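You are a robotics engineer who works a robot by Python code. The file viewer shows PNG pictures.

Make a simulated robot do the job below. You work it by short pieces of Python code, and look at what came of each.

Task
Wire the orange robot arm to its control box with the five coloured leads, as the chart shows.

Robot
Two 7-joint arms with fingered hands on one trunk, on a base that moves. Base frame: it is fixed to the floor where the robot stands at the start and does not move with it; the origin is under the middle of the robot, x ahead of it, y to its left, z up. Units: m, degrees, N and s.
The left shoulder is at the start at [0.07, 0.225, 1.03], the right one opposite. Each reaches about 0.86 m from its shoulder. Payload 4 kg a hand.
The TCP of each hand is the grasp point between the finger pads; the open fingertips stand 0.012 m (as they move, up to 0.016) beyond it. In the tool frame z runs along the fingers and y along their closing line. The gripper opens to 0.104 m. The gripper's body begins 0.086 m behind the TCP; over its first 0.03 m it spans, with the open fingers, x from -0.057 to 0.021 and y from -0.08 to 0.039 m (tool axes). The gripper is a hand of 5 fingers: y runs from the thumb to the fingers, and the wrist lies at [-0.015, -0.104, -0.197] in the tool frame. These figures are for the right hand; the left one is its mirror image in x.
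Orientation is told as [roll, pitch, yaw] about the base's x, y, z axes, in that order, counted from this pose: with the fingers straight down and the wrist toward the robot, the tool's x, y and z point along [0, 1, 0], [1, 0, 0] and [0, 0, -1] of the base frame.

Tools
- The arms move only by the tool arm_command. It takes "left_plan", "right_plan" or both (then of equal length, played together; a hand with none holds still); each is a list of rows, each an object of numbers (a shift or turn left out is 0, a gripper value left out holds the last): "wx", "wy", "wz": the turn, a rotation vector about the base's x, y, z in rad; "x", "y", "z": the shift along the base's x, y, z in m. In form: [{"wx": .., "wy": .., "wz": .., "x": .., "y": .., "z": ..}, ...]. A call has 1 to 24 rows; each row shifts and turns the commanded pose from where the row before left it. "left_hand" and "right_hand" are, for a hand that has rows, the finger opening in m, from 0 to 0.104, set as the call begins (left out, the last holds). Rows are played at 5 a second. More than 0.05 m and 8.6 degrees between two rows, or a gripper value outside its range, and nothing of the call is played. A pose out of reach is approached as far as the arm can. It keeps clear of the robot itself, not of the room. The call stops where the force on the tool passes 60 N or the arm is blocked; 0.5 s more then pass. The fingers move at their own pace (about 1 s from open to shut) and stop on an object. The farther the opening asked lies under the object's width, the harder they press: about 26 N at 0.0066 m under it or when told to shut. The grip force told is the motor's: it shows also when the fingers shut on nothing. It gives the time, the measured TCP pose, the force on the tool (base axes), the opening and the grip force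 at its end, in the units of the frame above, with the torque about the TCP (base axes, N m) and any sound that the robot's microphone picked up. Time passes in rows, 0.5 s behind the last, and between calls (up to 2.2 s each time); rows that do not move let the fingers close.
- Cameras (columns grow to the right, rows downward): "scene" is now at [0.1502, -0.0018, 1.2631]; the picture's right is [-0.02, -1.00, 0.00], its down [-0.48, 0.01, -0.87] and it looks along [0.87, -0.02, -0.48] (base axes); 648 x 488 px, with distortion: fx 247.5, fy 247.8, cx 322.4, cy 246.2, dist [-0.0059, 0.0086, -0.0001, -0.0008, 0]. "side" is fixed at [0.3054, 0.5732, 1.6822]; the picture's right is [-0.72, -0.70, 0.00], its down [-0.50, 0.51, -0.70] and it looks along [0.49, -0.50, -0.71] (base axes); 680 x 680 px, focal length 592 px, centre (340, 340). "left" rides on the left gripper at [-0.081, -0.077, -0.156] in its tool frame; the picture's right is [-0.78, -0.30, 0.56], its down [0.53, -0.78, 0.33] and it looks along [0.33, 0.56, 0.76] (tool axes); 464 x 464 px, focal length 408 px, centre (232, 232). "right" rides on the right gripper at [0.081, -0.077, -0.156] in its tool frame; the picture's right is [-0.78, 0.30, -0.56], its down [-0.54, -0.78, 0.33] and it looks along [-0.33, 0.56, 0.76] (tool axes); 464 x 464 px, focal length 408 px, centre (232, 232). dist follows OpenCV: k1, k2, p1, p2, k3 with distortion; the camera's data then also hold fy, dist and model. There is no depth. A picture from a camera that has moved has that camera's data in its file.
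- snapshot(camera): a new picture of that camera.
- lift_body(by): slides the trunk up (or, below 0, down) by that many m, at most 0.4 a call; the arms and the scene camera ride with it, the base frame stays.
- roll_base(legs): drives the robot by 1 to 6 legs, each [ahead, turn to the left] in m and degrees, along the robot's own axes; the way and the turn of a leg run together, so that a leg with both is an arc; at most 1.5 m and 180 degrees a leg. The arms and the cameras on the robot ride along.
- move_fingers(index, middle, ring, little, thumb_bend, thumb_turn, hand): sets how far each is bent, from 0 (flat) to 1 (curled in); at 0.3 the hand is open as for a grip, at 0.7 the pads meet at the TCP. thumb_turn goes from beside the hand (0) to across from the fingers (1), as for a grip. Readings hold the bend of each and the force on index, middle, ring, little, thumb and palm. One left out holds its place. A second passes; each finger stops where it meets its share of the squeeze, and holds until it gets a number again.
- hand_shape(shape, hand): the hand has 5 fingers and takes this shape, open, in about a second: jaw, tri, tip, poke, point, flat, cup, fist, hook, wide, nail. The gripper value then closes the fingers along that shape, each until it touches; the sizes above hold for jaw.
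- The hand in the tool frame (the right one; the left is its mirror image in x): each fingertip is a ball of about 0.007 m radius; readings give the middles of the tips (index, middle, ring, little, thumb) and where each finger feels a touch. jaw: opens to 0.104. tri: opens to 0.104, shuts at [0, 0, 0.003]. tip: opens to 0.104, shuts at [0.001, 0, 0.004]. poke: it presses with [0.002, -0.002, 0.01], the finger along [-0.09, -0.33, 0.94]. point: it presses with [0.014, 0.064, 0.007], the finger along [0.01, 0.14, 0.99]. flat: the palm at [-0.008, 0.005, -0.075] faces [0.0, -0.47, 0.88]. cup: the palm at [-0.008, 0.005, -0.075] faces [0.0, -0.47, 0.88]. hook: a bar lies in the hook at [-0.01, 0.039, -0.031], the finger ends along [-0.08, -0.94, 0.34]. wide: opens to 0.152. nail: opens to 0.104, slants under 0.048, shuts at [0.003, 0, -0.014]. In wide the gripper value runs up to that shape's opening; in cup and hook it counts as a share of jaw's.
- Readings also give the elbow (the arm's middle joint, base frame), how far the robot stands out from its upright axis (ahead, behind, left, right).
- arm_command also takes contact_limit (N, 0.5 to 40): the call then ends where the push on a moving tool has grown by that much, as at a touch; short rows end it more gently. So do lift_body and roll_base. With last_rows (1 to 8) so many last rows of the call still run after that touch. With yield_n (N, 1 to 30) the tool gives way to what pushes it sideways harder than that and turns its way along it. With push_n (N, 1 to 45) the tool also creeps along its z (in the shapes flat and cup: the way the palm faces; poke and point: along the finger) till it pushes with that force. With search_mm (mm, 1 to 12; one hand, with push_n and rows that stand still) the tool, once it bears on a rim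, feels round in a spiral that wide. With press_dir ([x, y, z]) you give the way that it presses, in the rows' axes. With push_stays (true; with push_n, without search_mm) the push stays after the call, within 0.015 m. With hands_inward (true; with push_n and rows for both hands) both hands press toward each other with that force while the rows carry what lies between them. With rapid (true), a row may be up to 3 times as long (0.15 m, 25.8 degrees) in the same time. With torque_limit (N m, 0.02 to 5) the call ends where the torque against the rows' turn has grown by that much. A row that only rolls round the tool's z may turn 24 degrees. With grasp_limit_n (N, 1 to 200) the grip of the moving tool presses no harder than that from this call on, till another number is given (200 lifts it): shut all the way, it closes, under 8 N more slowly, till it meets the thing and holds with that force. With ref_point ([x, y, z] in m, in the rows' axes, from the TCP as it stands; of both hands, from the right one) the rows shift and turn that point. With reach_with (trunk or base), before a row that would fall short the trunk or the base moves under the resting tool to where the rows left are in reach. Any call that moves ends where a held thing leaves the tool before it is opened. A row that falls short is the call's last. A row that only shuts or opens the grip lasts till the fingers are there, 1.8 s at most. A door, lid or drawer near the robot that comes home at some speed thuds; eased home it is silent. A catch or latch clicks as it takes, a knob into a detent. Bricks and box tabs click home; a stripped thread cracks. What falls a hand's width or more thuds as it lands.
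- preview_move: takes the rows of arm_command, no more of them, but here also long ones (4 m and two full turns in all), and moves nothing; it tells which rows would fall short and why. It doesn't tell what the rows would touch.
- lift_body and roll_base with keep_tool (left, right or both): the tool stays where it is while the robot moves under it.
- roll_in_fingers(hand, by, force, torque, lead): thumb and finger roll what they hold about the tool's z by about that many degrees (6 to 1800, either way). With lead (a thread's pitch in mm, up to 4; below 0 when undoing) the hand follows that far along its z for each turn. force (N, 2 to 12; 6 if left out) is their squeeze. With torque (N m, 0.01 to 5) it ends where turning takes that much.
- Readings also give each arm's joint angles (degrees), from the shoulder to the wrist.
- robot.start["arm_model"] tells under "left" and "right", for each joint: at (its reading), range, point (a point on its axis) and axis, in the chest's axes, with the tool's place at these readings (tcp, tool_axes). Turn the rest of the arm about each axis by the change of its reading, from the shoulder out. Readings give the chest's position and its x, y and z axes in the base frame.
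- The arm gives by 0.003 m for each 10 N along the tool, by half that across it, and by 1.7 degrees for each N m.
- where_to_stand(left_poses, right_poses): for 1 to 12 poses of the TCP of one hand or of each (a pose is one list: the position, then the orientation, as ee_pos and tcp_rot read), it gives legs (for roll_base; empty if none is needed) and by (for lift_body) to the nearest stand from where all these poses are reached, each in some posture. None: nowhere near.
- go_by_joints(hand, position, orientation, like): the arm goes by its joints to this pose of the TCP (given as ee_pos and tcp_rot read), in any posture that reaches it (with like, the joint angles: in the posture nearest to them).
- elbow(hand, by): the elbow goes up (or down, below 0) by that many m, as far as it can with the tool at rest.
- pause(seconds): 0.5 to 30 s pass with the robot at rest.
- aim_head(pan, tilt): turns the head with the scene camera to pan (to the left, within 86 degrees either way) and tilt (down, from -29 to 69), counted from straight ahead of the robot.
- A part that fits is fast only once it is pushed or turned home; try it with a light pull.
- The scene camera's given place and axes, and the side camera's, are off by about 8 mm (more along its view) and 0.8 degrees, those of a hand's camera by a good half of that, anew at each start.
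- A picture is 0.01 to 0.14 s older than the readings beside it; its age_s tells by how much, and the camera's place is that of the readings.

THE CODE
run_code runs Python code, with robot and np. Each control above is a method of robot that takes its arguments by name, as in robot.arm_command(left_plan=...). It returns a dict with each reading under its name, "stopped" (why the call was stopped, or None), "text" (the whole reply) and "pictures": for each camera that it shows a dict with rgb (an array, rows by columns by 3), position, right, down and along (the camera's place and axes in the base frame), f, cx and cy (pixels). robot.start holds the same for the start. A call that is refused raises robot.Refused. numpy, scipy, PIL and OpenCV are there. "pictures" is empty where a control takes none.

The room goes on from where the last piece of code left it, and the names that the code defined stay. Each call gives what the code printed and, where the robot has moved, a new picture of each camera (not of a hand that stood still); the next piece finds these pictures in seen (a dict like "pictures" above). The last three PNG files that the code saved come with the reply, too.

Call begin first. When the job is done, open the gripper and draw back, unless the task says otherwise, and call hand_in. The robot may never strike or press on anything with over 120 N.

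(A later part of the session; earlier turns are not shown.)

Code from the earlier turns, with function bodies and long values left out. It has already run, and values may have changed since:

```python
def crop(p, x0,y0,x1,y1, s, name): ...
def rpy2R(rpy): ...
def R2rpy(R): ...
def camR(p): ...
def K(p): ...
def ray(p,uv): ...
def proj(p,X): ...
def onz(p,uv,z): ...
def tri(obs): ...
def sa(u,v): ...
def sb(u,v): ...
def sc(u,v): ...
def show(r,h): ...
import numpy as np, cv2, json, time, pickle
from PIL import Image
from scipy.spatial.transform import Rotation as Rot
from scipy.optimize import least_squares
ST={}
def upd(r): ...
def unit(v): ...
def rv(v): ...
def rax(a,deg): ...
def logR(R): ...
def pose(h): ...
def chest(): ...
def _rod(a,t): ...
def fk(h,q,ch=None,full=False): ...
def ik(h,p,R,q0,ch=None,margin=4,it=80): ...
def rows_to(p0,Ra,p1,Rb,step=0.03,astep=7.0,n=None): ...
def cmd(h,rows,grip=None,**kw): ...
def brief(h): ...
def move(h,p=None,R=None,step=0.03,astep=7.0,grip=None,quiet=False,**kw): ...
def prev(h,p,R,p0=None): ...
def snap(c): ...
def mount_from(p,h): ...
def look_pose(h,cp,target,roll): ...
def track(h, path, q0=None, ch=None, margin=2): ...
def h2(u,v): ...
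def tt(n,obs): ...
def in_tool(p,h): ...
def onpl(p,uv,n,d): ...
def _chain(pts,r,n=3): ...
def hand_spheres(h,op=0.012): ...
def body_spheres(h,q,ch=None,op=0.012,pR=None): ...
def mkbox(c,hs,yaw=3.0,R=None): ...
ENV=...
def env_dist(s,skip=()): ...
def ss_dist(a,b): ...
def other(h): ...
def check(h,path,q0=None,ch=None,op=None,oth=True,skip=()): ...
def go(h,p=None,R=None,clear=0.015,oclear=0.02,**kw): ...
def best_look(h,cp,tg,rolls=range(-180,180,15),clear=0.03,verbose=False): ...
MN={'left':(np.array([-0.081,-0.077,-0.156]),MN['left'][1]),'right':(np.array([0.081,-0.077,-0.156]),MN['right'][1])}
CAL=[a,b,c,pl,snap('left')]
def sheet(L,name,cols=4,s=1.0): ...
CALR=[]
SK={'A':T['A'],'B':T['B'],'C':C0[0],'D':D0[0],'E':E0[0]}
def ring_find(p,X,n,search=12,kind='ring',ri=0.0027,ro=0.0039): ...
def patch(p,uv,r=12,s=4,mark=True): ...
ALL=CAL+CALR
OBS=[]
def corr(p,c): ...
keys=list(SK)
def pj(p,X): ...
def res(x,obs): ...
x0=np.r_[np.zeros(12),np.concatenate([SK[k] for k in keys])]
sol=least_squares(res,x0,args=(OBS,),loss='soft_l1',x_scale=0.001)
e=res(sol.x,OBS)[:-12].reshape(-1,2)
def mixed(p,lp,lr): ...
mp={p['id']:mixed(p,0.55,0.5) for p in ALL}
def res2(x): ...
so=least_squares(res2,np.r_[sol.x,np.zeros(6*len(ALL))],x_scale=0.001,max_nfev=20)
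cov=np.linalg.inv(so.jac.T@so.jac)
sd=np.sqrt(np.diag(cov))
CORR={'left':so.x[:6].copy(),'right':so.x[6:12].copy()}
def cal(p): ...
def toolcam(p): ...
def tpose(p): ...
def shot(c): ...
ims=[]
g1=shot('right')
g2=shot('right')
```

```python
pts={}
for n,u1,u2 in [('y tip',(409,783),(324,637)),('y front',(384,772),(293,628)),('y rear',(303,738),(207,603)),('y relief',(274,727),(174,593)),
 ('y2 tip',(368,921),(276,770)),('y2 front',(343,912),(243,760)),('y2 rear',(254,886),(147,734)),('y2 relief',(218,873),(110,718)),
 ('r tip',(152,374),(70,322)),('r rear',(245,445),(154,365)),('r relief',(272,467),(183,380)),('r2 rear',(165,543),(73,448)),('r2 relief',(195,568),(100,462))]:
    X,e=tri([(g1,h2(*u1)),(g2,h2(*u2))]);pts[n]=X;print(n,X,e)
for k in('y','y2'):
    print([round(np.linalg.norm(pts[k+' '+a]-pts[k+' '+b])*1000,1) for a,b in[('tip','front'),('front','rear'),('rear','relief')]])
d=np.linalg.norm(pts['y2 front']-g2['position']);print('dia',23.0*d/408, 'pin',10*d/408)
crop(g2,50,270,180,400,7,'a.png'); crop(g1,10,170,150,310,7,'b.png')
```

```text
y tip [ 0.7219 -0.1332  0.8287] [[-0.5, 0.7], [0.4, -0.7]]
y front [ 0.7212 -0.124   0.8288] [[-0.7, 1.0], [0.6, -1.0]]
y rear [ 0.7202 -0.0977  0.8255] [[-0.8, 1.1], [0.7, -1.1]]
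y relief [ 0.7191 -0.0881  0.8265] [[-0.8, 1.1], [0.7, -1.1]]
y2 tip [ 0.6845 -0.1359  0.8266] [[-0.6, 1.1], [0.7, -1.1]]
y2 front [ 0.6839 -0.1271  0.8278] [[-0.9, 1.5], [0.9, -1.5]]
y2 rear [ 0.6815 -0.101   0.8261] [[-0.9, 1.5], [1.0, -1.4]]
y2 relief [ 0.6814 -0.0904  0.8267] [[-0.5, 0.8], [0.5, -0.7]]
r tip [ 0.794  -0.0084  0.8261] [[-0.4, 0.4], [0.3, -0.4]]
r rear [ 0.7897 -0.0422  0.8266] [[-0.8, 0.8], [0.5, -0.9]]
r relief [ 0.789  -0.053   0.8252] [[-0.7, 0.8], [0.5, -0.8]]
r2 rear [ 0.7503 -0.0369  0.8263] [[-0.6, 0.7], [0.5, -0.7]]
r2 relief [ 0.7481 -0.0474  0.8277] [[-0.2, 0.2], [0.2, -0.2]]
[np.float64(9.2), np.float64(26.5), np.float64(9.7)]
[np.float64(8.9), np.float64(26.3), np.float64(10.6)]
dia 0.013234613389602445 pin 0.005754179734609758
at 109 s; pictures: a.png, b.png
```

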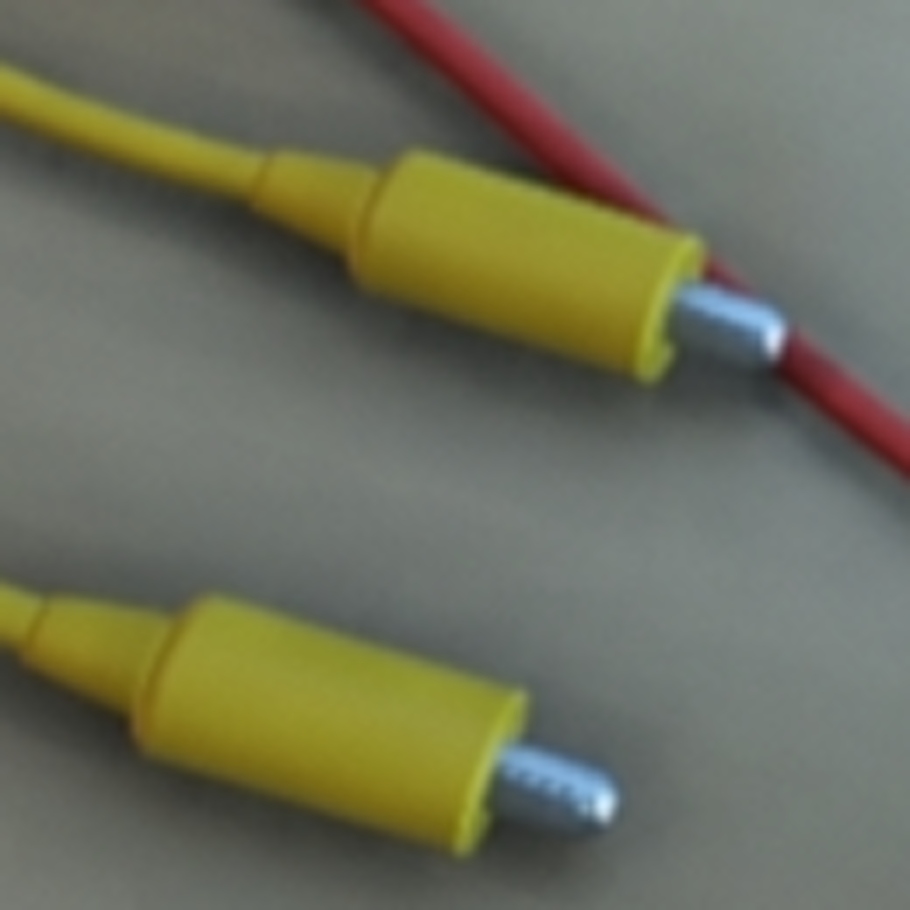

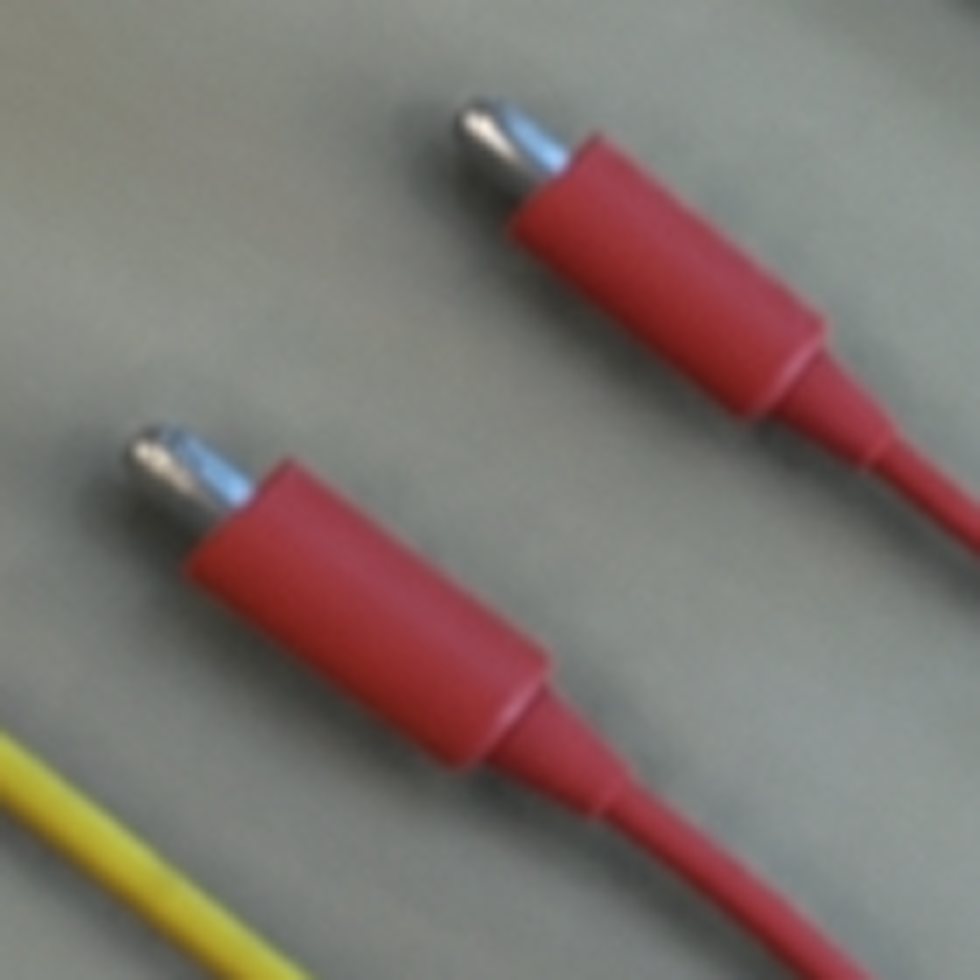

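```python
lib4=r'''
PL=dict(rb=0.0065,lb=0.026,rp=0.00275,lp=0.0095,r1=0.0042,r2=0.0026,lr=0.010)
HUE={'red':(1,-.45,-.35),'yellow':(.45,.35,-.85),'green':(-.6,.85,-.25),'blue':(-.55,-.2,.85),'purple':(.05,-.7,.75)}
def basis(u):
    a=np.array([0,0,1.]) if abs(u[2])<0.9 else np.array([1.,0,0]); e1=unit(np.cross(u,a)); return e1,np.cross(u,e1)
def pjn(p,X):
    if 'dist' in p: return np.atleast_2d(proj(p,X))
    c=(np.atleast_2d(X)-p['position'])@camR(p); return np.array([p['cx'],p['cy']])+p['f']*c[:,:2]/c[:,2:]
def plug_parts(p,o,u):
    e1,e2=basis(u);th=np.linspace(0,2*np.pi,32,endpoint=False);ci=np.outer(np.cos(th),e1)+np.outer(np.sin(th),e2)
    prof={'body':[(0,PL['rb']),(-PL['lb']+0.001,PL['rb']),(-PL['lb'],PL['rb']-0.001)],'relief':[(-PL['lb'],PL['r1']),(-PL['lb']-PL['lr'],PL['r2'])],'pin':[(0,PL['rp']),(PL['lp']-0.002,PL['rp']),(PL['lp']-0.0007,0.002),(PL['lp'],0.0008)]}
    out={}
    for k,pr in prof.items():
        X=np.vstack([o+u*s+r*ci for s,r in pr]); uv=pjn(p,X); idx=cv2.convexHull(uv.astype(np.float32),returnPoints=False)[:,0]
        out[k]=(uv[idx],X[idx])
    return out
def colorness(rgb,col):
    im=np.asarray(rgb).astype(np.float32); hvec=np.array(HUE[col],np.float32); hvec-=hvec.mean(); hvec/=np.linalg.norm(hvec)
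    ch=im-im.mean(2,keepdims=True); a=ch@hvec; b=np.linalg.norm(ch-a[...,None]*hvec,axis=2)
    return (a-1.0*b)/(im.mean(2)+25)
def samp(im,uv):
    uv=np.asarray(uv,np.float32); sh=uv.shape[:-1]
    r=cv2.remap(im,uv[...,0].reshape(1,-1),uv[...,1].reshape(1,-1),cv2.INTER_CUBIC,borderMode=cv2.BORDER_REPLICATE)
    return r.reshape(sh+im.shape[2:])
def edge_pts(p,o,u):
    P=plug_parts(p,o,u); out=[]
    for k in('body','relief'):
        uv,X=P[k]; n=len(uv); cen=uv.mean(0); acc=0
        for i in range(n):
            a,b=uv[i],uv[(i+1)%n]; L=np.linalg.norm(b-a)
            if L<1e-6: continue
            nr=np.array([b[1]-a[1],a[0]-b[0]])/L
            if nr@(a-cen)<0: nr=-nr
            while acc<L:
                t=acc/L; q=a+(b-a)*t; XX=X[i]+(X[(i+1)%n]-X[i])*t; acc+=1.5
                if any(cv2.pointPolygonTest(P[j][0].astype(np.float32),(float(q[0]),float(q[1])),True)>-1.5 for j in P if j!=k): continue
                if k=='relief' and (XX-o)@u<-PL['lb']-PL['lr']+0.001: continue
                out.append((q,nr,XX))
            acc-=L
    return out
def occl(p,X,sph,pad=0.0012):
    if sph is None: return np.zeros(len(X),bool)
    c=np.array(p['position']); d=X-c; L=np.linalg.norm(d,axis=1); d=d/L[:,None]
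    v=sph[:,:3]-c; t=d@v.T; dist=np.sqrt(np.maximum((v**2).sum(1)[None]-t**2,0))
    return ((dist<sph[:,3][None]+pad)&(t<L[:,None]+0.002)&(t>0)).any(1)
def fit_plug(views,col,o,u,planar=False,prior=None,search=(6,4,3,2,2),thr=0.12):
    # views: list of (picture, occluding spheres or None, weight); all in one frame
    o=np.array(o,float);u=unit(u); cs=[colorness(p['rgb'],col) for p,_,_ in views]; ims=[np.asarray(p['rgb']).astype(np.float32) for p,_,_ in views]
    for sr in search:
        data=[]
        for (p,sph,w),c,im in zip(views,cs,ims):
            E=edge_pts(p,o,u)
            if not E: continue
            q=np.array([e[0] for e in E]);nr=np.array([e[1] for e in E]);X=np.array([e[2] for e in E])
            H,W=c.shape; ok=~occl(p,X,sph)&(q[:,0]>3)&(q[:,0]<W-4)&(q[:,1]>3)&(q[:,1]<H-4)
            q,nr,X=q[ok],nr[ok],X[ok]
            if len(q)<3: continue
            s=np.arange(-sr-1,sr+1.01,0.25); G=q[:,None]+s[None,:,None]*nr[:,None]
            pc=samp(c,G); g=pc[:,:-8]-pc[:,8:]; s2=s[4:-4]
            if sr<=2:
                pi=samp(im,G); gi=np.linalg.norm(pi[:,:-8]-pi[:,8:],axis=2); gg=gi*np.clip(g/np.maximum(g.max(1,keepdims=True),1e-3),0,1)**0.5
            else: gg=g
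            j=gg.argmax(1); good=(g.max(1)>thr)&(j>0)&(j<len(s2)-1)
            data.append((p,X[good],nr[good],q[good]+s2[j][good,None]*nr[good],w))
        e1,e2=basis(u); cen=o-u*0.013
        def T(x):
            if planar: return np.array([x[0],x[1],0]),rv([0,0,x[2]*50])
            return x[:3],rv((x[3]*e1+x[4]*e2)*50)
        def f(x):
            t,R=T(x); r=[w*((pjn(p,(X-cen)@R.T+cen+t)-m)*nr).sum(1) for p,X,nr,m,w in data if len(X)]
            r.append(x*20)
            if prior is not None: r.append(prior(R@(o-cen)+cen+t,R@u))
            return np.concatenate(r)
        so=least_squares(f,np.zeros(3 if planar else 5),loss='soft_l1',f_scale=0.5,x_scale=1e-3,diff_step=None)
        t,R=T(so.x); o=R@(o-cen)+cen+t; u=R@u
    n=sum(len(d[1]) for d in data)
    return o,u,dict(n=[len(d[1]) for d in data],rms=round(float(np.sqrt((so.fun[:n]**2).mean())),2) if n else None,data=data)
def overlay(p,o,u,r=45,s=6,extra=(),cen=None):
    uv=pjn(p,o-u*0.012 if cen is None else cen)[0]; im=patch(p,uv,r,s,False)
    for k,(hu,_) in plug_parts(p,o,u).items():
        cv2.polylines(im,[np.round(((hu-uv)*s+r*s)*16).astype(np.int32)],True,(255,255,255),1,cv2.LINE_AA,4)
    for X in extra:
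        q=np.round((pjn(p,X)[0]-uv)*s+r*s).astype(int); cv2.drawMarker(im,tuple(q),(0,255,255),cv2.MARKER_CROSS,10,1)
    return im
ZP=0.8265
def lying(p,col,tip,rear,z=None,more=()):
    z=ZP if z is None else z
    a=onz(p,tip,z);b=onz(p,rear,z);u=unit(a-b);o=(a+b)/2+u*(PL['lb']-PL['lp'])/2
    return fit_plug([(p,None,1)]+[(q,None,1) for q in more],col,o,u,planar=True)
def grip_R(h,u,up,a=35,typ='P'):
    # tool axes for a plug with axis u; 'up' points from the plug to the side the hand is on
    u=unit(u);up=unit(np.asarray(up,float)-u*(u@up));a=np.radians(a)
    z=np.sin(a)*u-np.cos(a)*up; x=np.cos(a)*u+np.sin(a)*up
    if (h=='right')!=(typ=='P'): x=-x
    return np.array([x,np.cross(z,x),z]).T
PINCH={'right':np.array([0.0004,-0.0006,0.0037]),'left':np.array([-0.0006,-0.0012,0.0036])}
'''
open('lib4.py','w').write(lib4); exec(lib4)
ENV['table']=mkbox((0.905,0.11,0.795),(0.275,0.515,0.025),3.5)
ims=[]
for p,col,t,rr in [(g1,'red',h2(152,374),h2(245,445)),(g2,'red',h2(70,322),h2(154,365)),(g1,'yellow',h2(409,783),h2(303,738)),(g2,'yellow',h2(324,637),h2(207,603)),(g2,'yellow',h2(276,770),h2(147,734)),(g1,'red',h2(57,467),h2(165,543))]:
    o,u,inf=lying(p,col,t,rr); print(col,o,u,inf['n'],inf['rms']); ims.append(overlay(p,o,u,45,5))
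sheet(ims,'a.png',3)
```

```text
red [ 0.7937 -0.0169  0.8265] [0.1419 0.9899 0.    ] [85] 1.13
red [ 0.7924 -0.0182  0.8265] [0.1382 0.9904 0.    ] [70] 1.2
yellow [ 0.7226 -0.124   0.8265] [ 0.0639 -0.998   0.    ] [77] 0.79
yellow [ 0.7215 -0.124   0.8265] [ 0.0673 -0.9977  0.    ] [87] 0.82
yellow [ 0.6833 -0.1265  0.8265] [ 0.0736 -0.9973  0.    ] [97] 1.11
red [ 0.7548 -0.0114  0.8265] [0.1639 0.9865 0.    ] [71] 0.88
at 109 s; pictures: a.png
```

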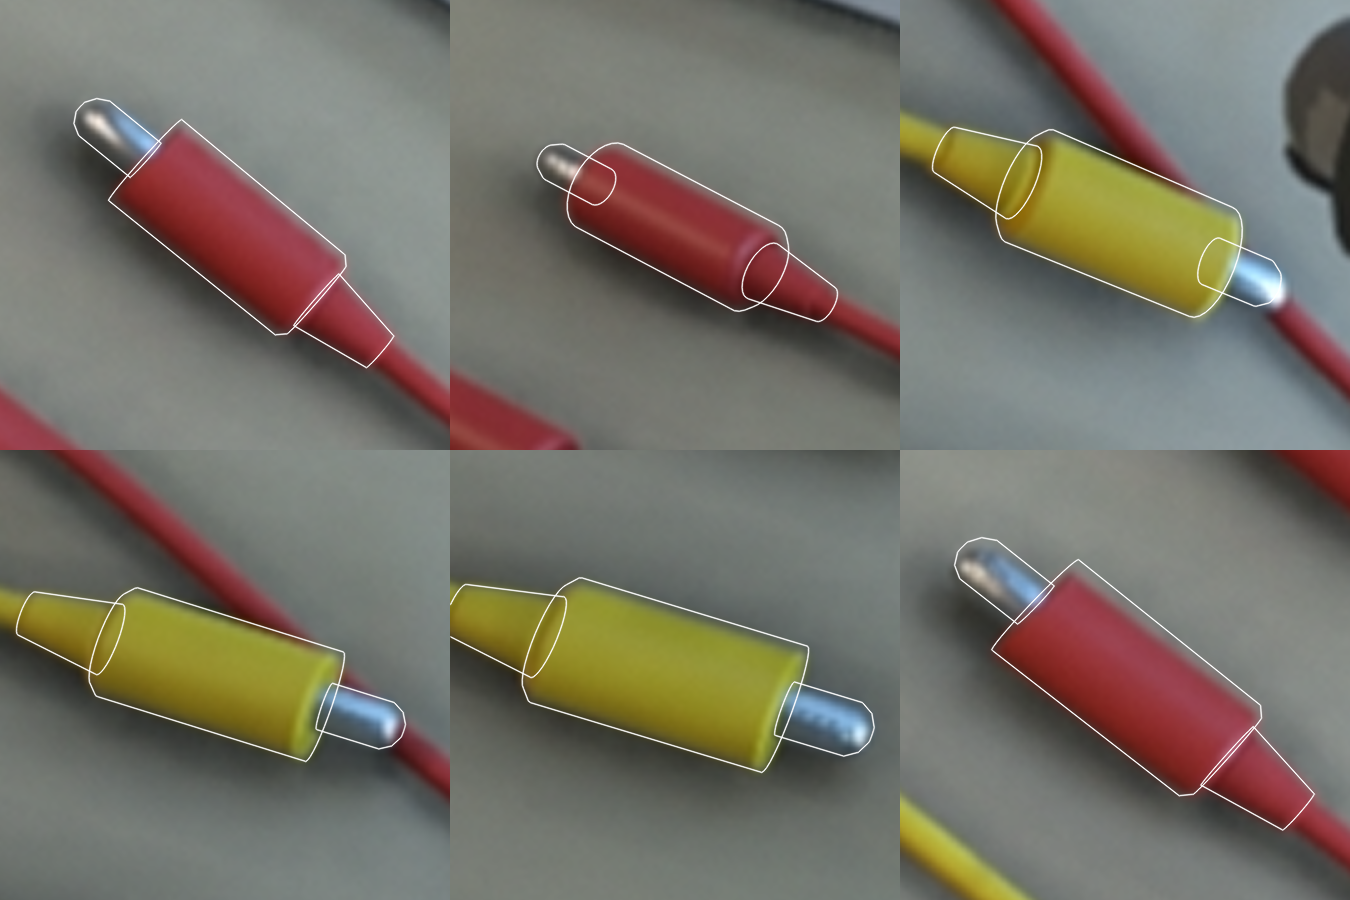

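```python
cases=[(g1,'red',h2(152,374),h2(245,445)),(g2,'red',h2(70,322),h2(154,365)),(g1,'yellow',h2(409,783),h2(303,738)),(g2,'yellow',h2(324,637),h2(207,603)),(g2,'yellow',h2(276,770),h2(147,734)),(g1,'red',h2(57,467),h2(165,543))]
def score(): return np.mean([lying(*c)[2]['rms'] for c in cases])
for k,vals in [('rb',[0.0056,0.0058,0.006,0.0062]),('lb',[0.024,0.025,0.0255,0.026]),('r1',[0.0034,0.0037,0.004]),('r2',[0.002,0.0023,0.0026])]:
    sc_=[]
    for v in vals: PL[k]=v; sc_.append(score())
    PL[k]=vals[int(np.argmin(sc_))]; print(k,np.round(sc_,3),PL[k])
PL['lp']=0.009
o,u,inf=lying(g1,'red',h2(152,374),h2(245,445),more=[g2]); print(o,u,inf['rms'])
Rg=grip_R('right',u,[0,0,1],35,'P'); gp=o-u*0.012; print(R2rpy(Rg))
cmd('right',[{}]*2,0.025)
tp=gp+[0,0,0.02]-Rg@PINCH['right']
print(check('right',[(tp-[0,0,0.018],Rg)],op=0.025))
go('right',tp+[0,0,0.02],Rg); go('right',tp,Rg,clear=0.008)
upd(robot.pause(seconds=0.5)); g3=shot('right')
o2,u2,inf=fit_plug([(g3,None,1)],'red',o,u,planar=True); print(o2,u2,inf['n'],inf['rms'])
Image.fromarray(overlay(g3,o2,u2,70,6)).save('a.png'); show(ST,'right')
```

```text
rb [0.523 0.382 0.44  0.62 ] 0.0058
lb [0.41  0.363 0.372 0.382] 0.025
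r1 [0.458 0.415 0.383] 0.004
r2 [0.443 0.38  0.383] 0.0023
[ 0.7931 -0.0172  0.8265] [0.1365 0.9906 0.    ] 0.85
[35.      0.     -7.8436]
{'ik': np.float64(0.0), 'env': 0.0011, 'what': 'table:12', 'other': 0.326, 'q': array([ 51.,  50., -69.,  90.,  50., -32.,  70.])}
right pos [0.792, -0.0315, 0.8686] rot [34.9, 0.0, -7.7] F [0.6, -0.2, -0.5] open 0.0241 gf 0.1 q [56.0, 52.5, -70.3, 93.8, 53.2, -36.1, 70.7] stop None
   err mm 0.7 deg 0.2
right pos [0.7939, -0.0316, 0.8495] rot [34.8, 0.0, -7.8] F [0.6, -0.4, 0.6] open 0.0241 gf 0.0 q [54.2, 51.5, -70.5, 91.7, 52.0, -33.9, 70.4] stop None
   err mm 2.2 deg 0.2
[ 0.7931 -0.0165  0.8265] [0.1303 0.9915 0.    ] [56] 0.34
  right stop None open 0.0241 gf 0.1 tip bend [0.6, 0.93, 0.95, 0.96, 0.61, 1.0] ff [0.0, 0.1, 0.0, 0.0, 0.1, 0.0]
   tips [[-0.0001, 0.0187, 0.0041], [-0.0093, -0.0041, -0.0467], [-0.0247, -0.0071, -0.0561], [-0.0361, -0.0072, -0.0619], [0.0003, -0.02, 0.0028]]
at 114 s; pictures: scene, right, side, a.png
```

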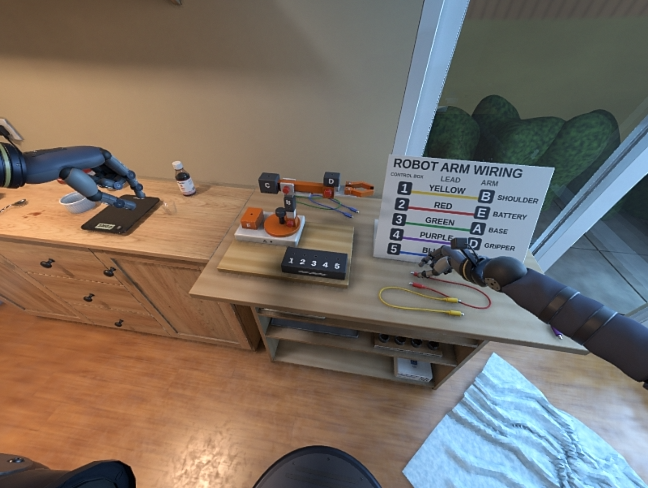

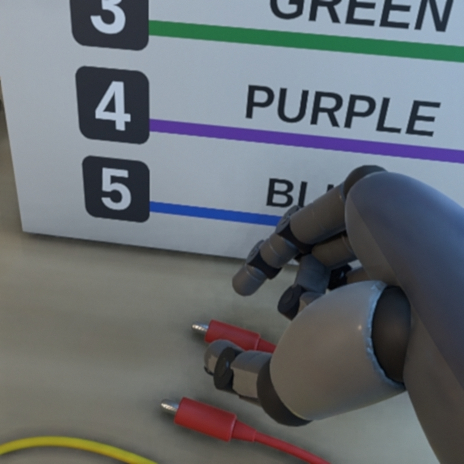

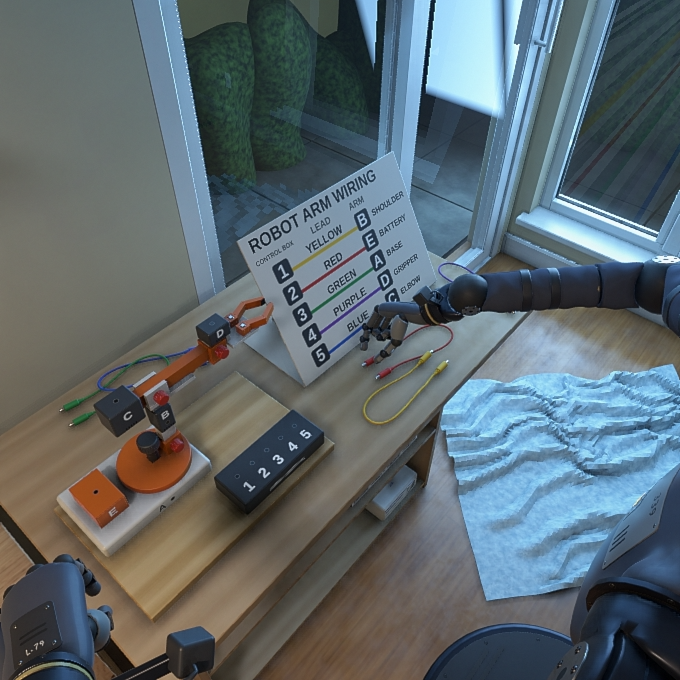

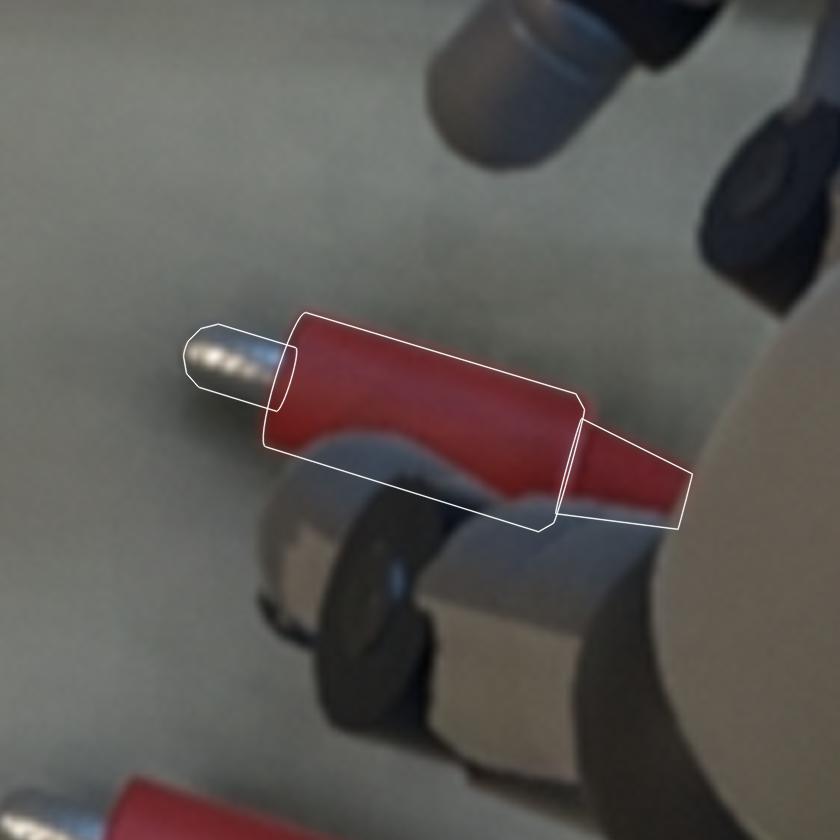

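```python
PL['rb']=0.0059;PL['lb']=0.0255
def rel(h,d=(0,0,0),w=(0,0,0),n=1,hold=0,grip=None,**kw):
    d=np.asarray(d,float)/n;w=np.asarray(w,float)/n
    rows=[dict(x=float(d[0]),y=float(d[1]),z=float(d[2]),wx=float(w[0]),wy=float(w[1]),wz=float(w[2])) for _ in range(n)]+[{} for _ in range(hold)]
    return cmd(h,rows,grip,**kw)
t,R=tpose(g3); pc=t+R@PINCH['right']; d=(o2-u2*0.012)-pc; print(d)
rel('right',[d[0],d[1],d[2]+0.006],n=3,hold=1); brief('right')
r=rel('right',[0,0,-0.008],n=10,contact_limit=2.5); brief('right')
r=upd(robot.pause(seconds=1)); print(r['text'])
```

```text
[-0.0028 -0.0015 -0.0213]
right pos [0.7899, -0.0337, 0.834] rot [34.9, 0.0, -7.7] F [0.1, -0.3, -0.1] open 0.0241 gf 0.1 q [53.6, 51.6, -72.3, 91.0, 50.6, -31.7, 71.6] stop None
right pos [0.7913, -0.0335, 0.833] rot [34.8, 0.0, -7.9] F [0.2, -0.5, 0.7] open 0.0258 gf 0.2 q [53.5, 51.5, -72.3, 90.8, 50.8, -31.6, 71.4] stop stopped in row 5 (right hand): the force on the tool changed by as much as was asked; the commanded pose now lies on the row's line, as far along as the tool got
time: 117.7
left_ee_pos: [0.5993, 0.5799, 1.1193]
left_tcp_rot: [-10.0, -20.2, -10.1]
left_wrist_force: [-0.5, -0.4, -0.3]
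left_mean force: [-0.26, -0.16, -0.01]
left_torque: [0.02, -0.01, -0.02]
left_opening: 0.0102
left_grip_force: 0.0
left_shape: tip
left_bend: [0.65, 0.93, 0.95, 0.96, 0.66, 1.0]
left_finger forces: [0.0, 0.0, 0.1, 0.1, 0.0, 0.0]
left_fingertips: [[-0.001, 0.0115, 0.0044], [0.0096, -0.0043, -0.047], [0.025, -0.0066, -0.0548], [0.0361, -0.0079, -0.0617], [-0.0004, -0.0139, 0.0027]]
left_joint angles: [9.1, 61.7, 33.6, 112.2, 85.1, -81.3, 1.1]
left_elbow: [0.2344, 0.6526, 1.038]
right_ee_pos: [0.7913, -0.0333, 0.8331]
right_tcp_rot: [34.9, 0.0, -7.8]
right_wrist_force: [0.5, 0.3, 0.4]
right_mean force: [0.05, 0.17, 0.88]
right_torque: [-0.01, 0.02, 0.0]
right_opening: 0.0258
right_grip_force: 0.0
right_shape: tip
right_bend: [0.6, 0.93, 0.95, 0.96, 0.61, 1.0]
right_finger forces: [0.1, 0.0, 0.0, 0.0, 0.7, 0.1]
right_fingertips: [[-0.0001, 0.0187, 0.0041], [-0.0093, -0.0041, -0.0467], [-0.0247, -0.0071, -0.0561], [-0.0361, -0.0072, -0.0619], [-0.0003, -0.0211, 0.0028]]
right_touch: [-, -, -, -, [-0.0046, -0.022, 0.0118]]
right_joint angles: [53.5, 51.5, -72.2, 90.8, 50.7, -31.6, 71.4]
right_elbow: [0.4289, -0.3277, 1.0523]
trunk travel left (down, up): [-0.674, 0.266]
robot x, y, heading: [0.1547, 0.1323, 3.1]
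stands out: [0.671, 0.27, 0.588, 0.546]
chest position: [0.1525, 0.1282, 1.1792]
chest axes: [[0.9986, 0.0534, 0.0], [-0.0534, 0.9986, -0.0001], [0.0, 0.0001, 1.0]]
head pan, tilt: [9.9, 44.9]
at 118 s; pictures: scene, right, side
```

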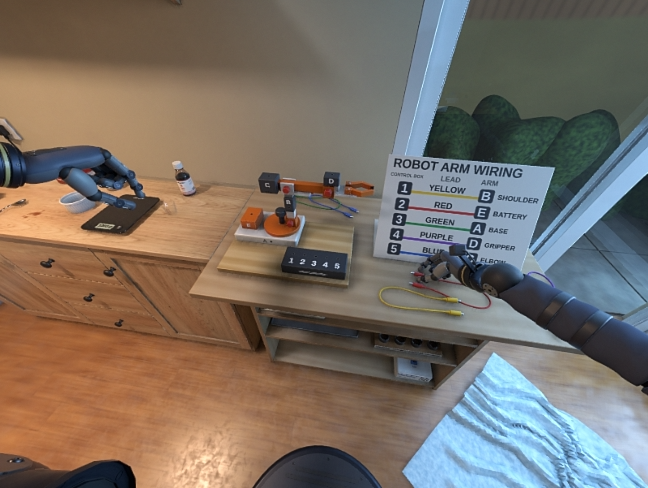

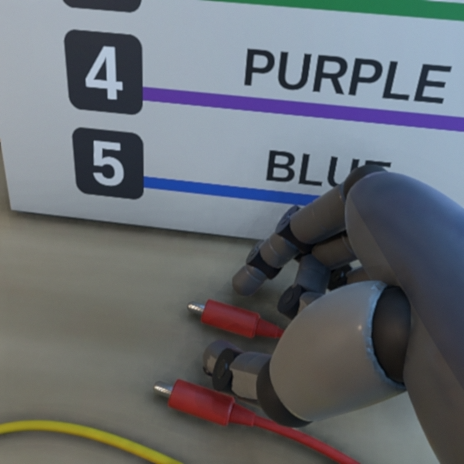

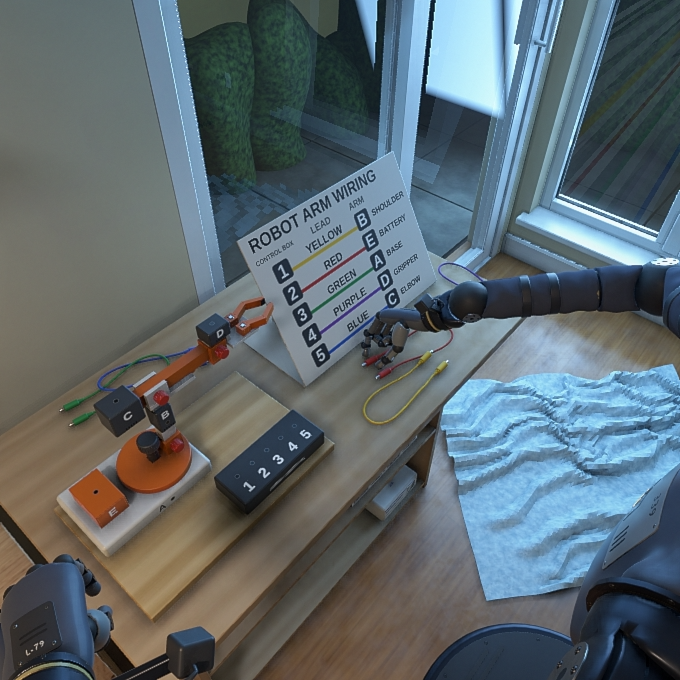

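```python
def fing(h):
    print(' ',h,'open',ST[h+'_opening'],'gf',ST[h+'_grip_force'],'ff',ST[h+'_finger forces'],'F',ST.get(h+'_mean force'),'tips',ST[h+'_fingertips'][0],ST[h+'_fingertips'][4],[l for l in ST['text'].split('\n') if l.startswith(h+'_touch')])
r=cmd('right',[{}]*5,0.0,grasp_limit_n=8); brief('right'); fing('right')
g4=shot('right')
r=cmd('right',[{}]*5,0.0,grasp_limit_n=15); brief('right'); fing('right')
g5=shot('right')
sheet([patch(g,(232,322),60,6,False) for g in(g4,g5)],'a.png',2)
```

```text
right pos [0.7912, -0.0333, 0.8335] rot [34.9, 0.0, -7.8] F [-1.2, -0.5, 0.9] open 0.0081 gf 5.5 q [53.5, 51.5, -72.2, 90.8, 50.7, -31.6, 71.5] stop None
  right open 0.0081 gf 5.5 ff [4.6, 0.0, 0.0, 0.1, 5.1, 0.0] F [-0.26, 0.03, 0.59] tips [0.001, 0.0081, 0.0037] [-0.0001, -0.0123, 0.0024] ['right_touch: [[0.0, 0.0035, 0.0055], -, -, -, [-0.0011, -0.0072, 0.0042]]']
right pos [0.7912, -0.0334, 0.8334] rot [34.9, 0.0, -7.8] F [-0.9, 0.6, 2.0] open 0.0081 gf 5.3 q [53.5, 51.5, -72.2, 90.8, 50.7, -31.6, 71.4] stop None
  right open 0.0081 gf 5.3 ff [4.0, 0.0, 0.0, 0.0, 4.3, 0.0] F [-0.69, 0.02, 1.23] tips [0.001, 0.0081, 0.0037] [0.0011, -0.012, 0.003] ['right_touch: [[0.0007, 0.0035, 0.0048], -, -, -, [-0.002, -0.0068, 0.0052]]']
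at 121 s; pictures: scene, right, side, a.png
```

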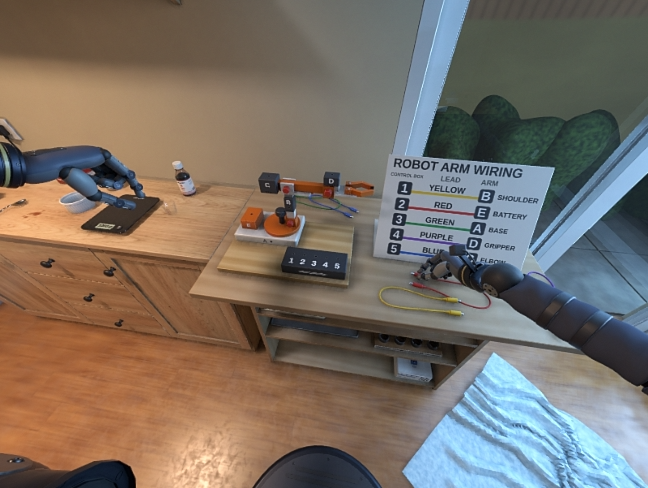

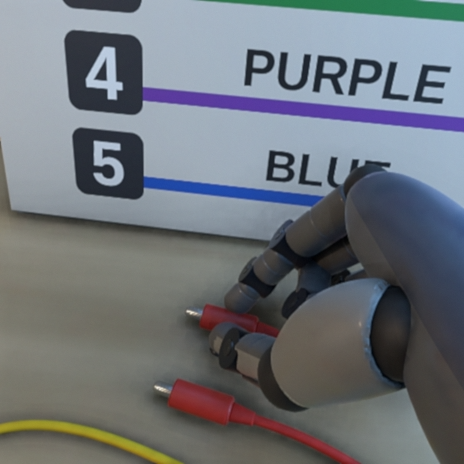

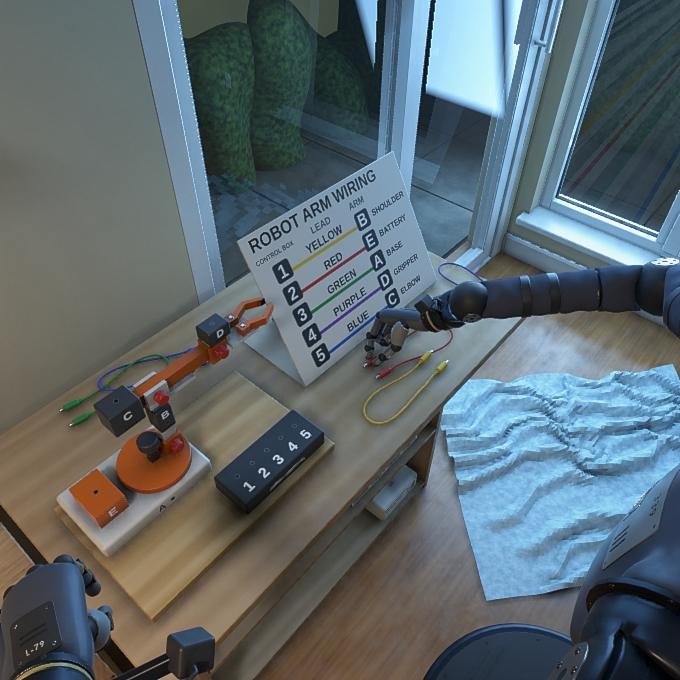

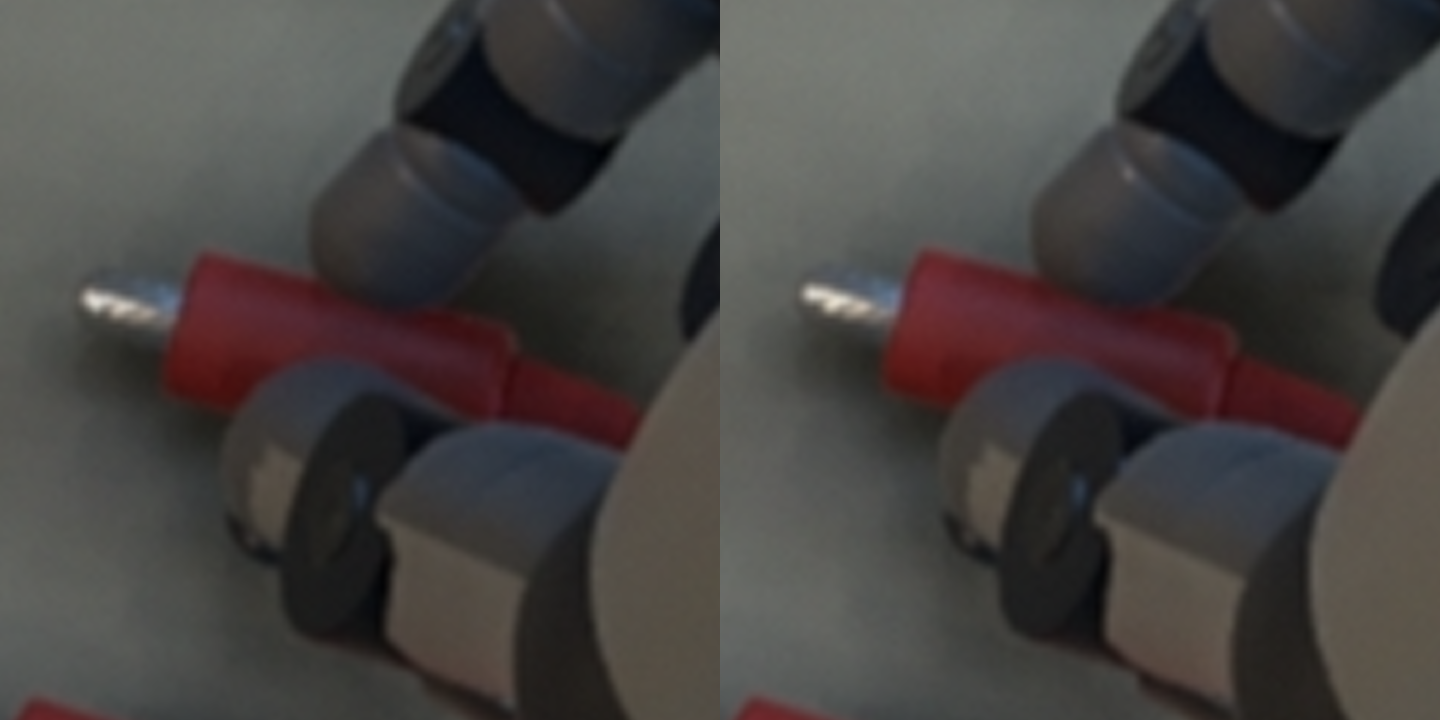

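```python
print([l for l in ST['text'].split('\n') if not l.startswith('left')])
rel('right',[0,0,0.012],n=3,hold=2); brief('right'); fing('right'); g6=shot('right')
r=cmd('right',[{}]*6,0.0,grasp_limit_n=200); brief('right'); fing('right'); g7=shot('right')
sheet([patch(g,(232,322),60,6,False) for g in(g6,g7)],'a.png',2)
```

```text
['time: 120.9', 'right_ee_pos: [0.7912, -0.0334, 0.8334]', 'right_tcp_rot: [34.9, 0.0, -7.8]', 'right_wrist_force: [-0.9, 0.6, 2.0]', 'right_mean force: [-0.69, 0.02, 1.23]', 'right_torque: [-0.04, 0.02, 0.0]', 'right_opening: 0.0081', 'right_grip_force: 5.3', 'right_shape: tip', 'right_bend: [0.69, 0.97, 0.99, 0.99, 0.67, 1.0]', 'right_finger forces: [4.0, 0.0, 0.0, 0.0, 4.3, 0.0]', 'right_fingertips: [[0.001, 0.0081, 0.0037], [-0.0082, -0.005, -0.0539], [-0.0241, -0.0052, -0.0613], [-0.0353, -0.0077, -0.0659], [0.0011, -0.012, 0.003]]', 'right_touch: [[0.0007, 0.0035, 0.0048], -, -, -, [-0.002, -0.0068, 0.0052]]', 'right_joint angles: [53.5, 51.5, -72.2, 90.8, 50.7, -31.6, 71.4]', 'right_elbow: [0.4289, -0.3277, 1.0523]', "right joints allow a turn about the tool's z of: [140.0, -10.0]", 'trunk travel left (down, up): [-0.674, 0.266]', 'robot x, y, heading: [0.1547, 0.1323, 3.1]', 'stands out: [0.661, 0.27, 0.588, 0.546]', 'chest position: [0.1524, 0.1282, 1.1792]', 'chest axes: [[0.9986, 0.0534, 0.0001], [-0.0534, 0.9986, -0.0002], [-0.0001, 0.0002, 1.0]]', 'head pan, tilt: [9.9, 44.9]']
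right pos [0.7896, -0.034, 0.8427] rot [34.7, 0.0, -7.8] F [-0.4, -0.1, -0.4] open 0.0 gf 9.5 q [54.2, 52.1, -71.8, 91.8, 51.4, -32.7, 71.3] stop stopped in row 4 (right hand): the held thing left the tool; the commanded pose is now the measured one
  right open 0.0 gf 9.5 ff [0.1, 0.1, 0.1, 0.0, 0.1, 0.0] F [-0.69, 0.02, 1.23] tips [0.0012, 0.006, 0.0031] [-0.0005, -0.0074, 0.0032] []
right pos [0.7894, -0.0338, 0.8427] rot [34.7, 0.0, -7.8] F [-0.2, -0.9, 0.5] open 0.0 gf 25.8 q [54.2, 52.0, -71.8, 91.8, 51.4, -32.7, 71.3] stop None
  right open 0.0 gf 25.8 ff [0.0, 0.0, 0.0, 0.0, 0.1, 0.0] F [-0.08, 0.25, 0.3] tips [0.0019, 0.0032, 0.0035] [-0.0044, -0.0023, 0.0013] []
at 124 s; pictures: scene, right, side, a.png
```

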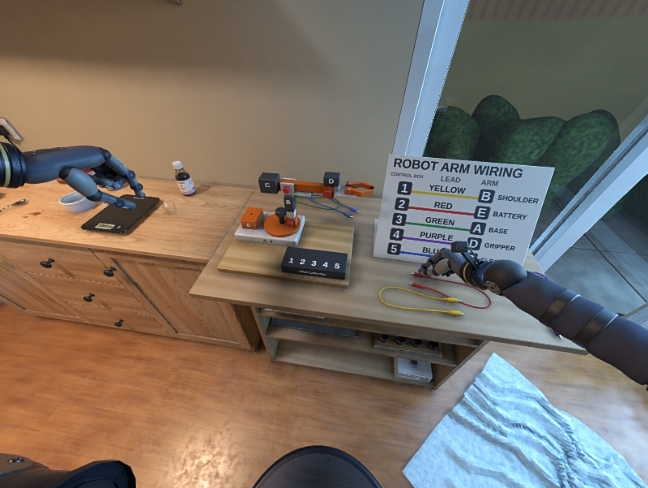

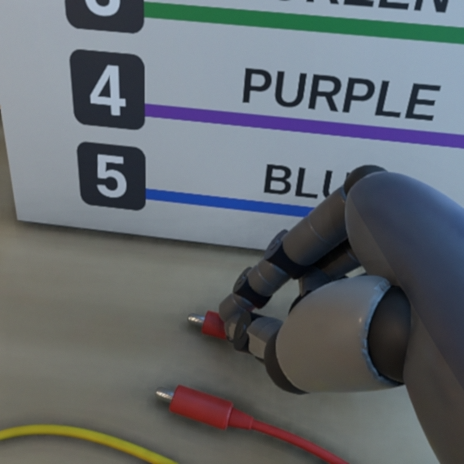

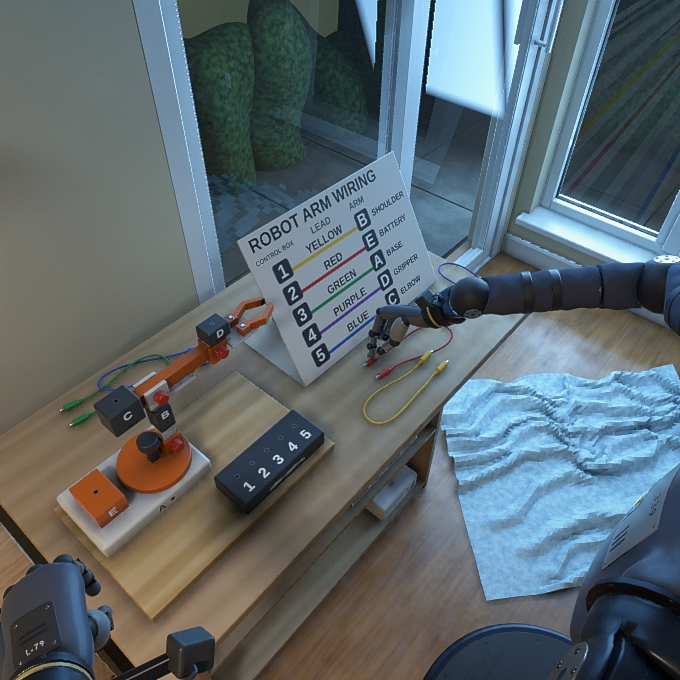

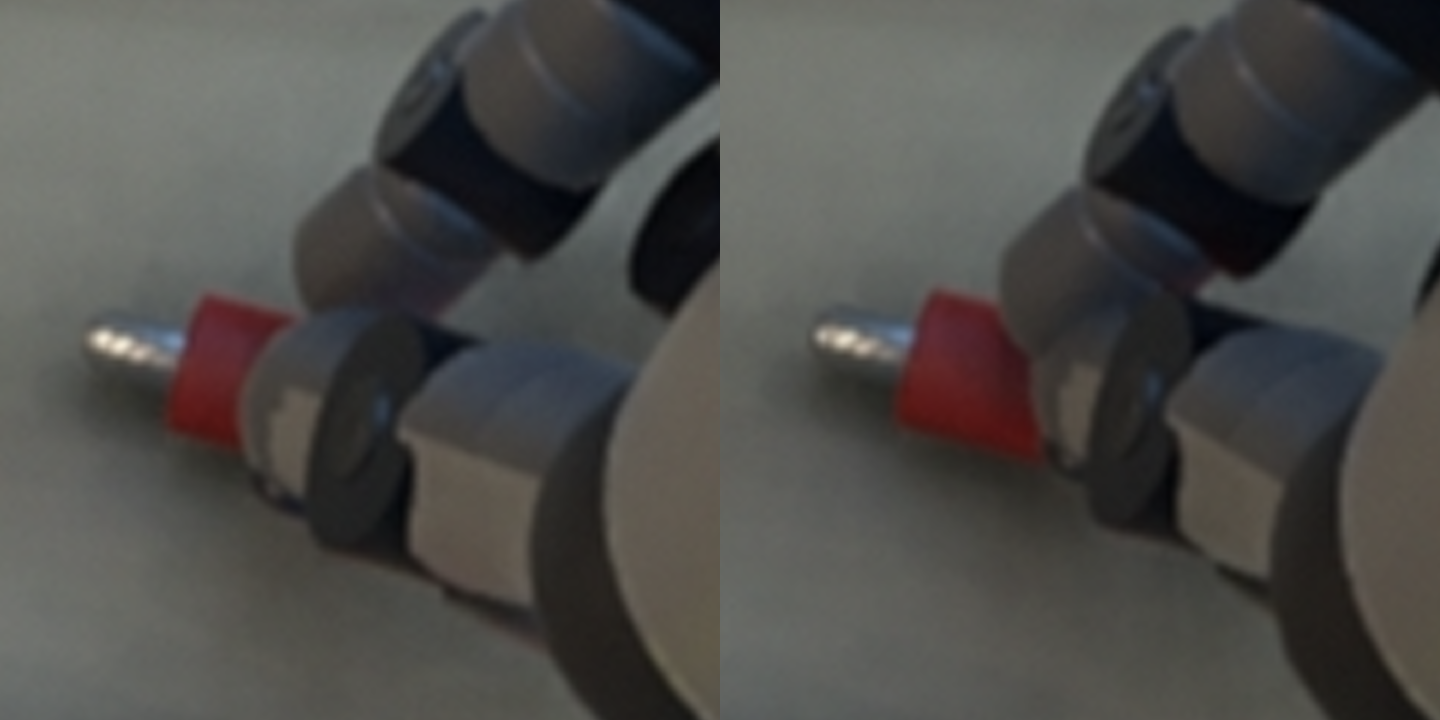

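```python
rel('right',[0,0,0.02],n=2,grip=0.022)
upd(robot.hand_shape(shape='nail',hand='right')); cmd('right',[{}]*6,0.022); fing('right'); show(ST,'right')
go('left',[0.60,0.35,1.10],rpy2R([-10,-10,-40]),quiet=True)
for cp in ([0.78,0.26,0.96],[0.76,0.25,0.97],[0.74,0.24,0.99]):
    o_=best_look('left',cp,[0.79,-0.03,0.86],clear=0.015)
    print(cp,[(round(x[0]),x[1],x[2].round(3)) for x in o_])
```

```text
right open 0.0219 gf 0.1 ff [0.0, 0.1, 0.0, 0.0, 0.0, 0.0] F [0.0, 0.27, -0.09] tips [0.0029, 0.0178, -0.0141] [0.0022, -0.019, -0.0147] []
  right stop None open 0.0219 gf 0.1 nail bend [0.72, 0.93, 0.95, 0.96, 0.5, 1.0] ff [0.0, 0.1, 0.0, 0.0, 0.0, 0.0]
   tips [[0.0029, 0.0178, -0.0141], [-0.0086, -0.0037, -0.0462], [-0.0257, -0.008, -0.0551], [-0.0376, -0.0083, -0.0613], [0.0022, -0.019, -0.0147]]
[0.78, 0.26, 0.96] [(136, -165, array([0.779, 0.07 , 0.931])), (168, 135, array([0.812, 0.075, 0.921])), (176, 150, array([0.805, 0.073, 0.927]))]
[0.76, 0.25, 0.97] [(124, -150, array([0.763, 0.062, 0.931])), (144, -165, array([0.772, 0.062, 0.934])), (151, 120, array([0.811, 0.073, 0.917])), (158, 135, array([0.806, 0.069, 0.924])), (166, 150, array([0.799, 0.066, 0.929])), (174, 165, array([0.79 , 0.064, 0.933])), (181, -180, array([0.781, 0.063, 0.934]))]
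[0.74, 0.24, 0.99] [(113, -135, array([0.749, 0.057, 0.933])), (134, 105, array([0.806, 0.075, 0.916])), (134, -150, array([0.757, 0.056, 0.938])), (140, 120, array([0.803, 0.071, 0.924])), (146, 135, array([0.798, 0.067, 0.931])), (152, -165, array([0.766, 0.056, 0.941])), (153, 150, array([0.792, 0.063, 0.936])), (160, 165, array([0.784, 0.06 , 0.94 ])), (166, -180, array([0.775, 0.058, 0.941]))]
at 130 s; pictures: scene, right, left, side
```

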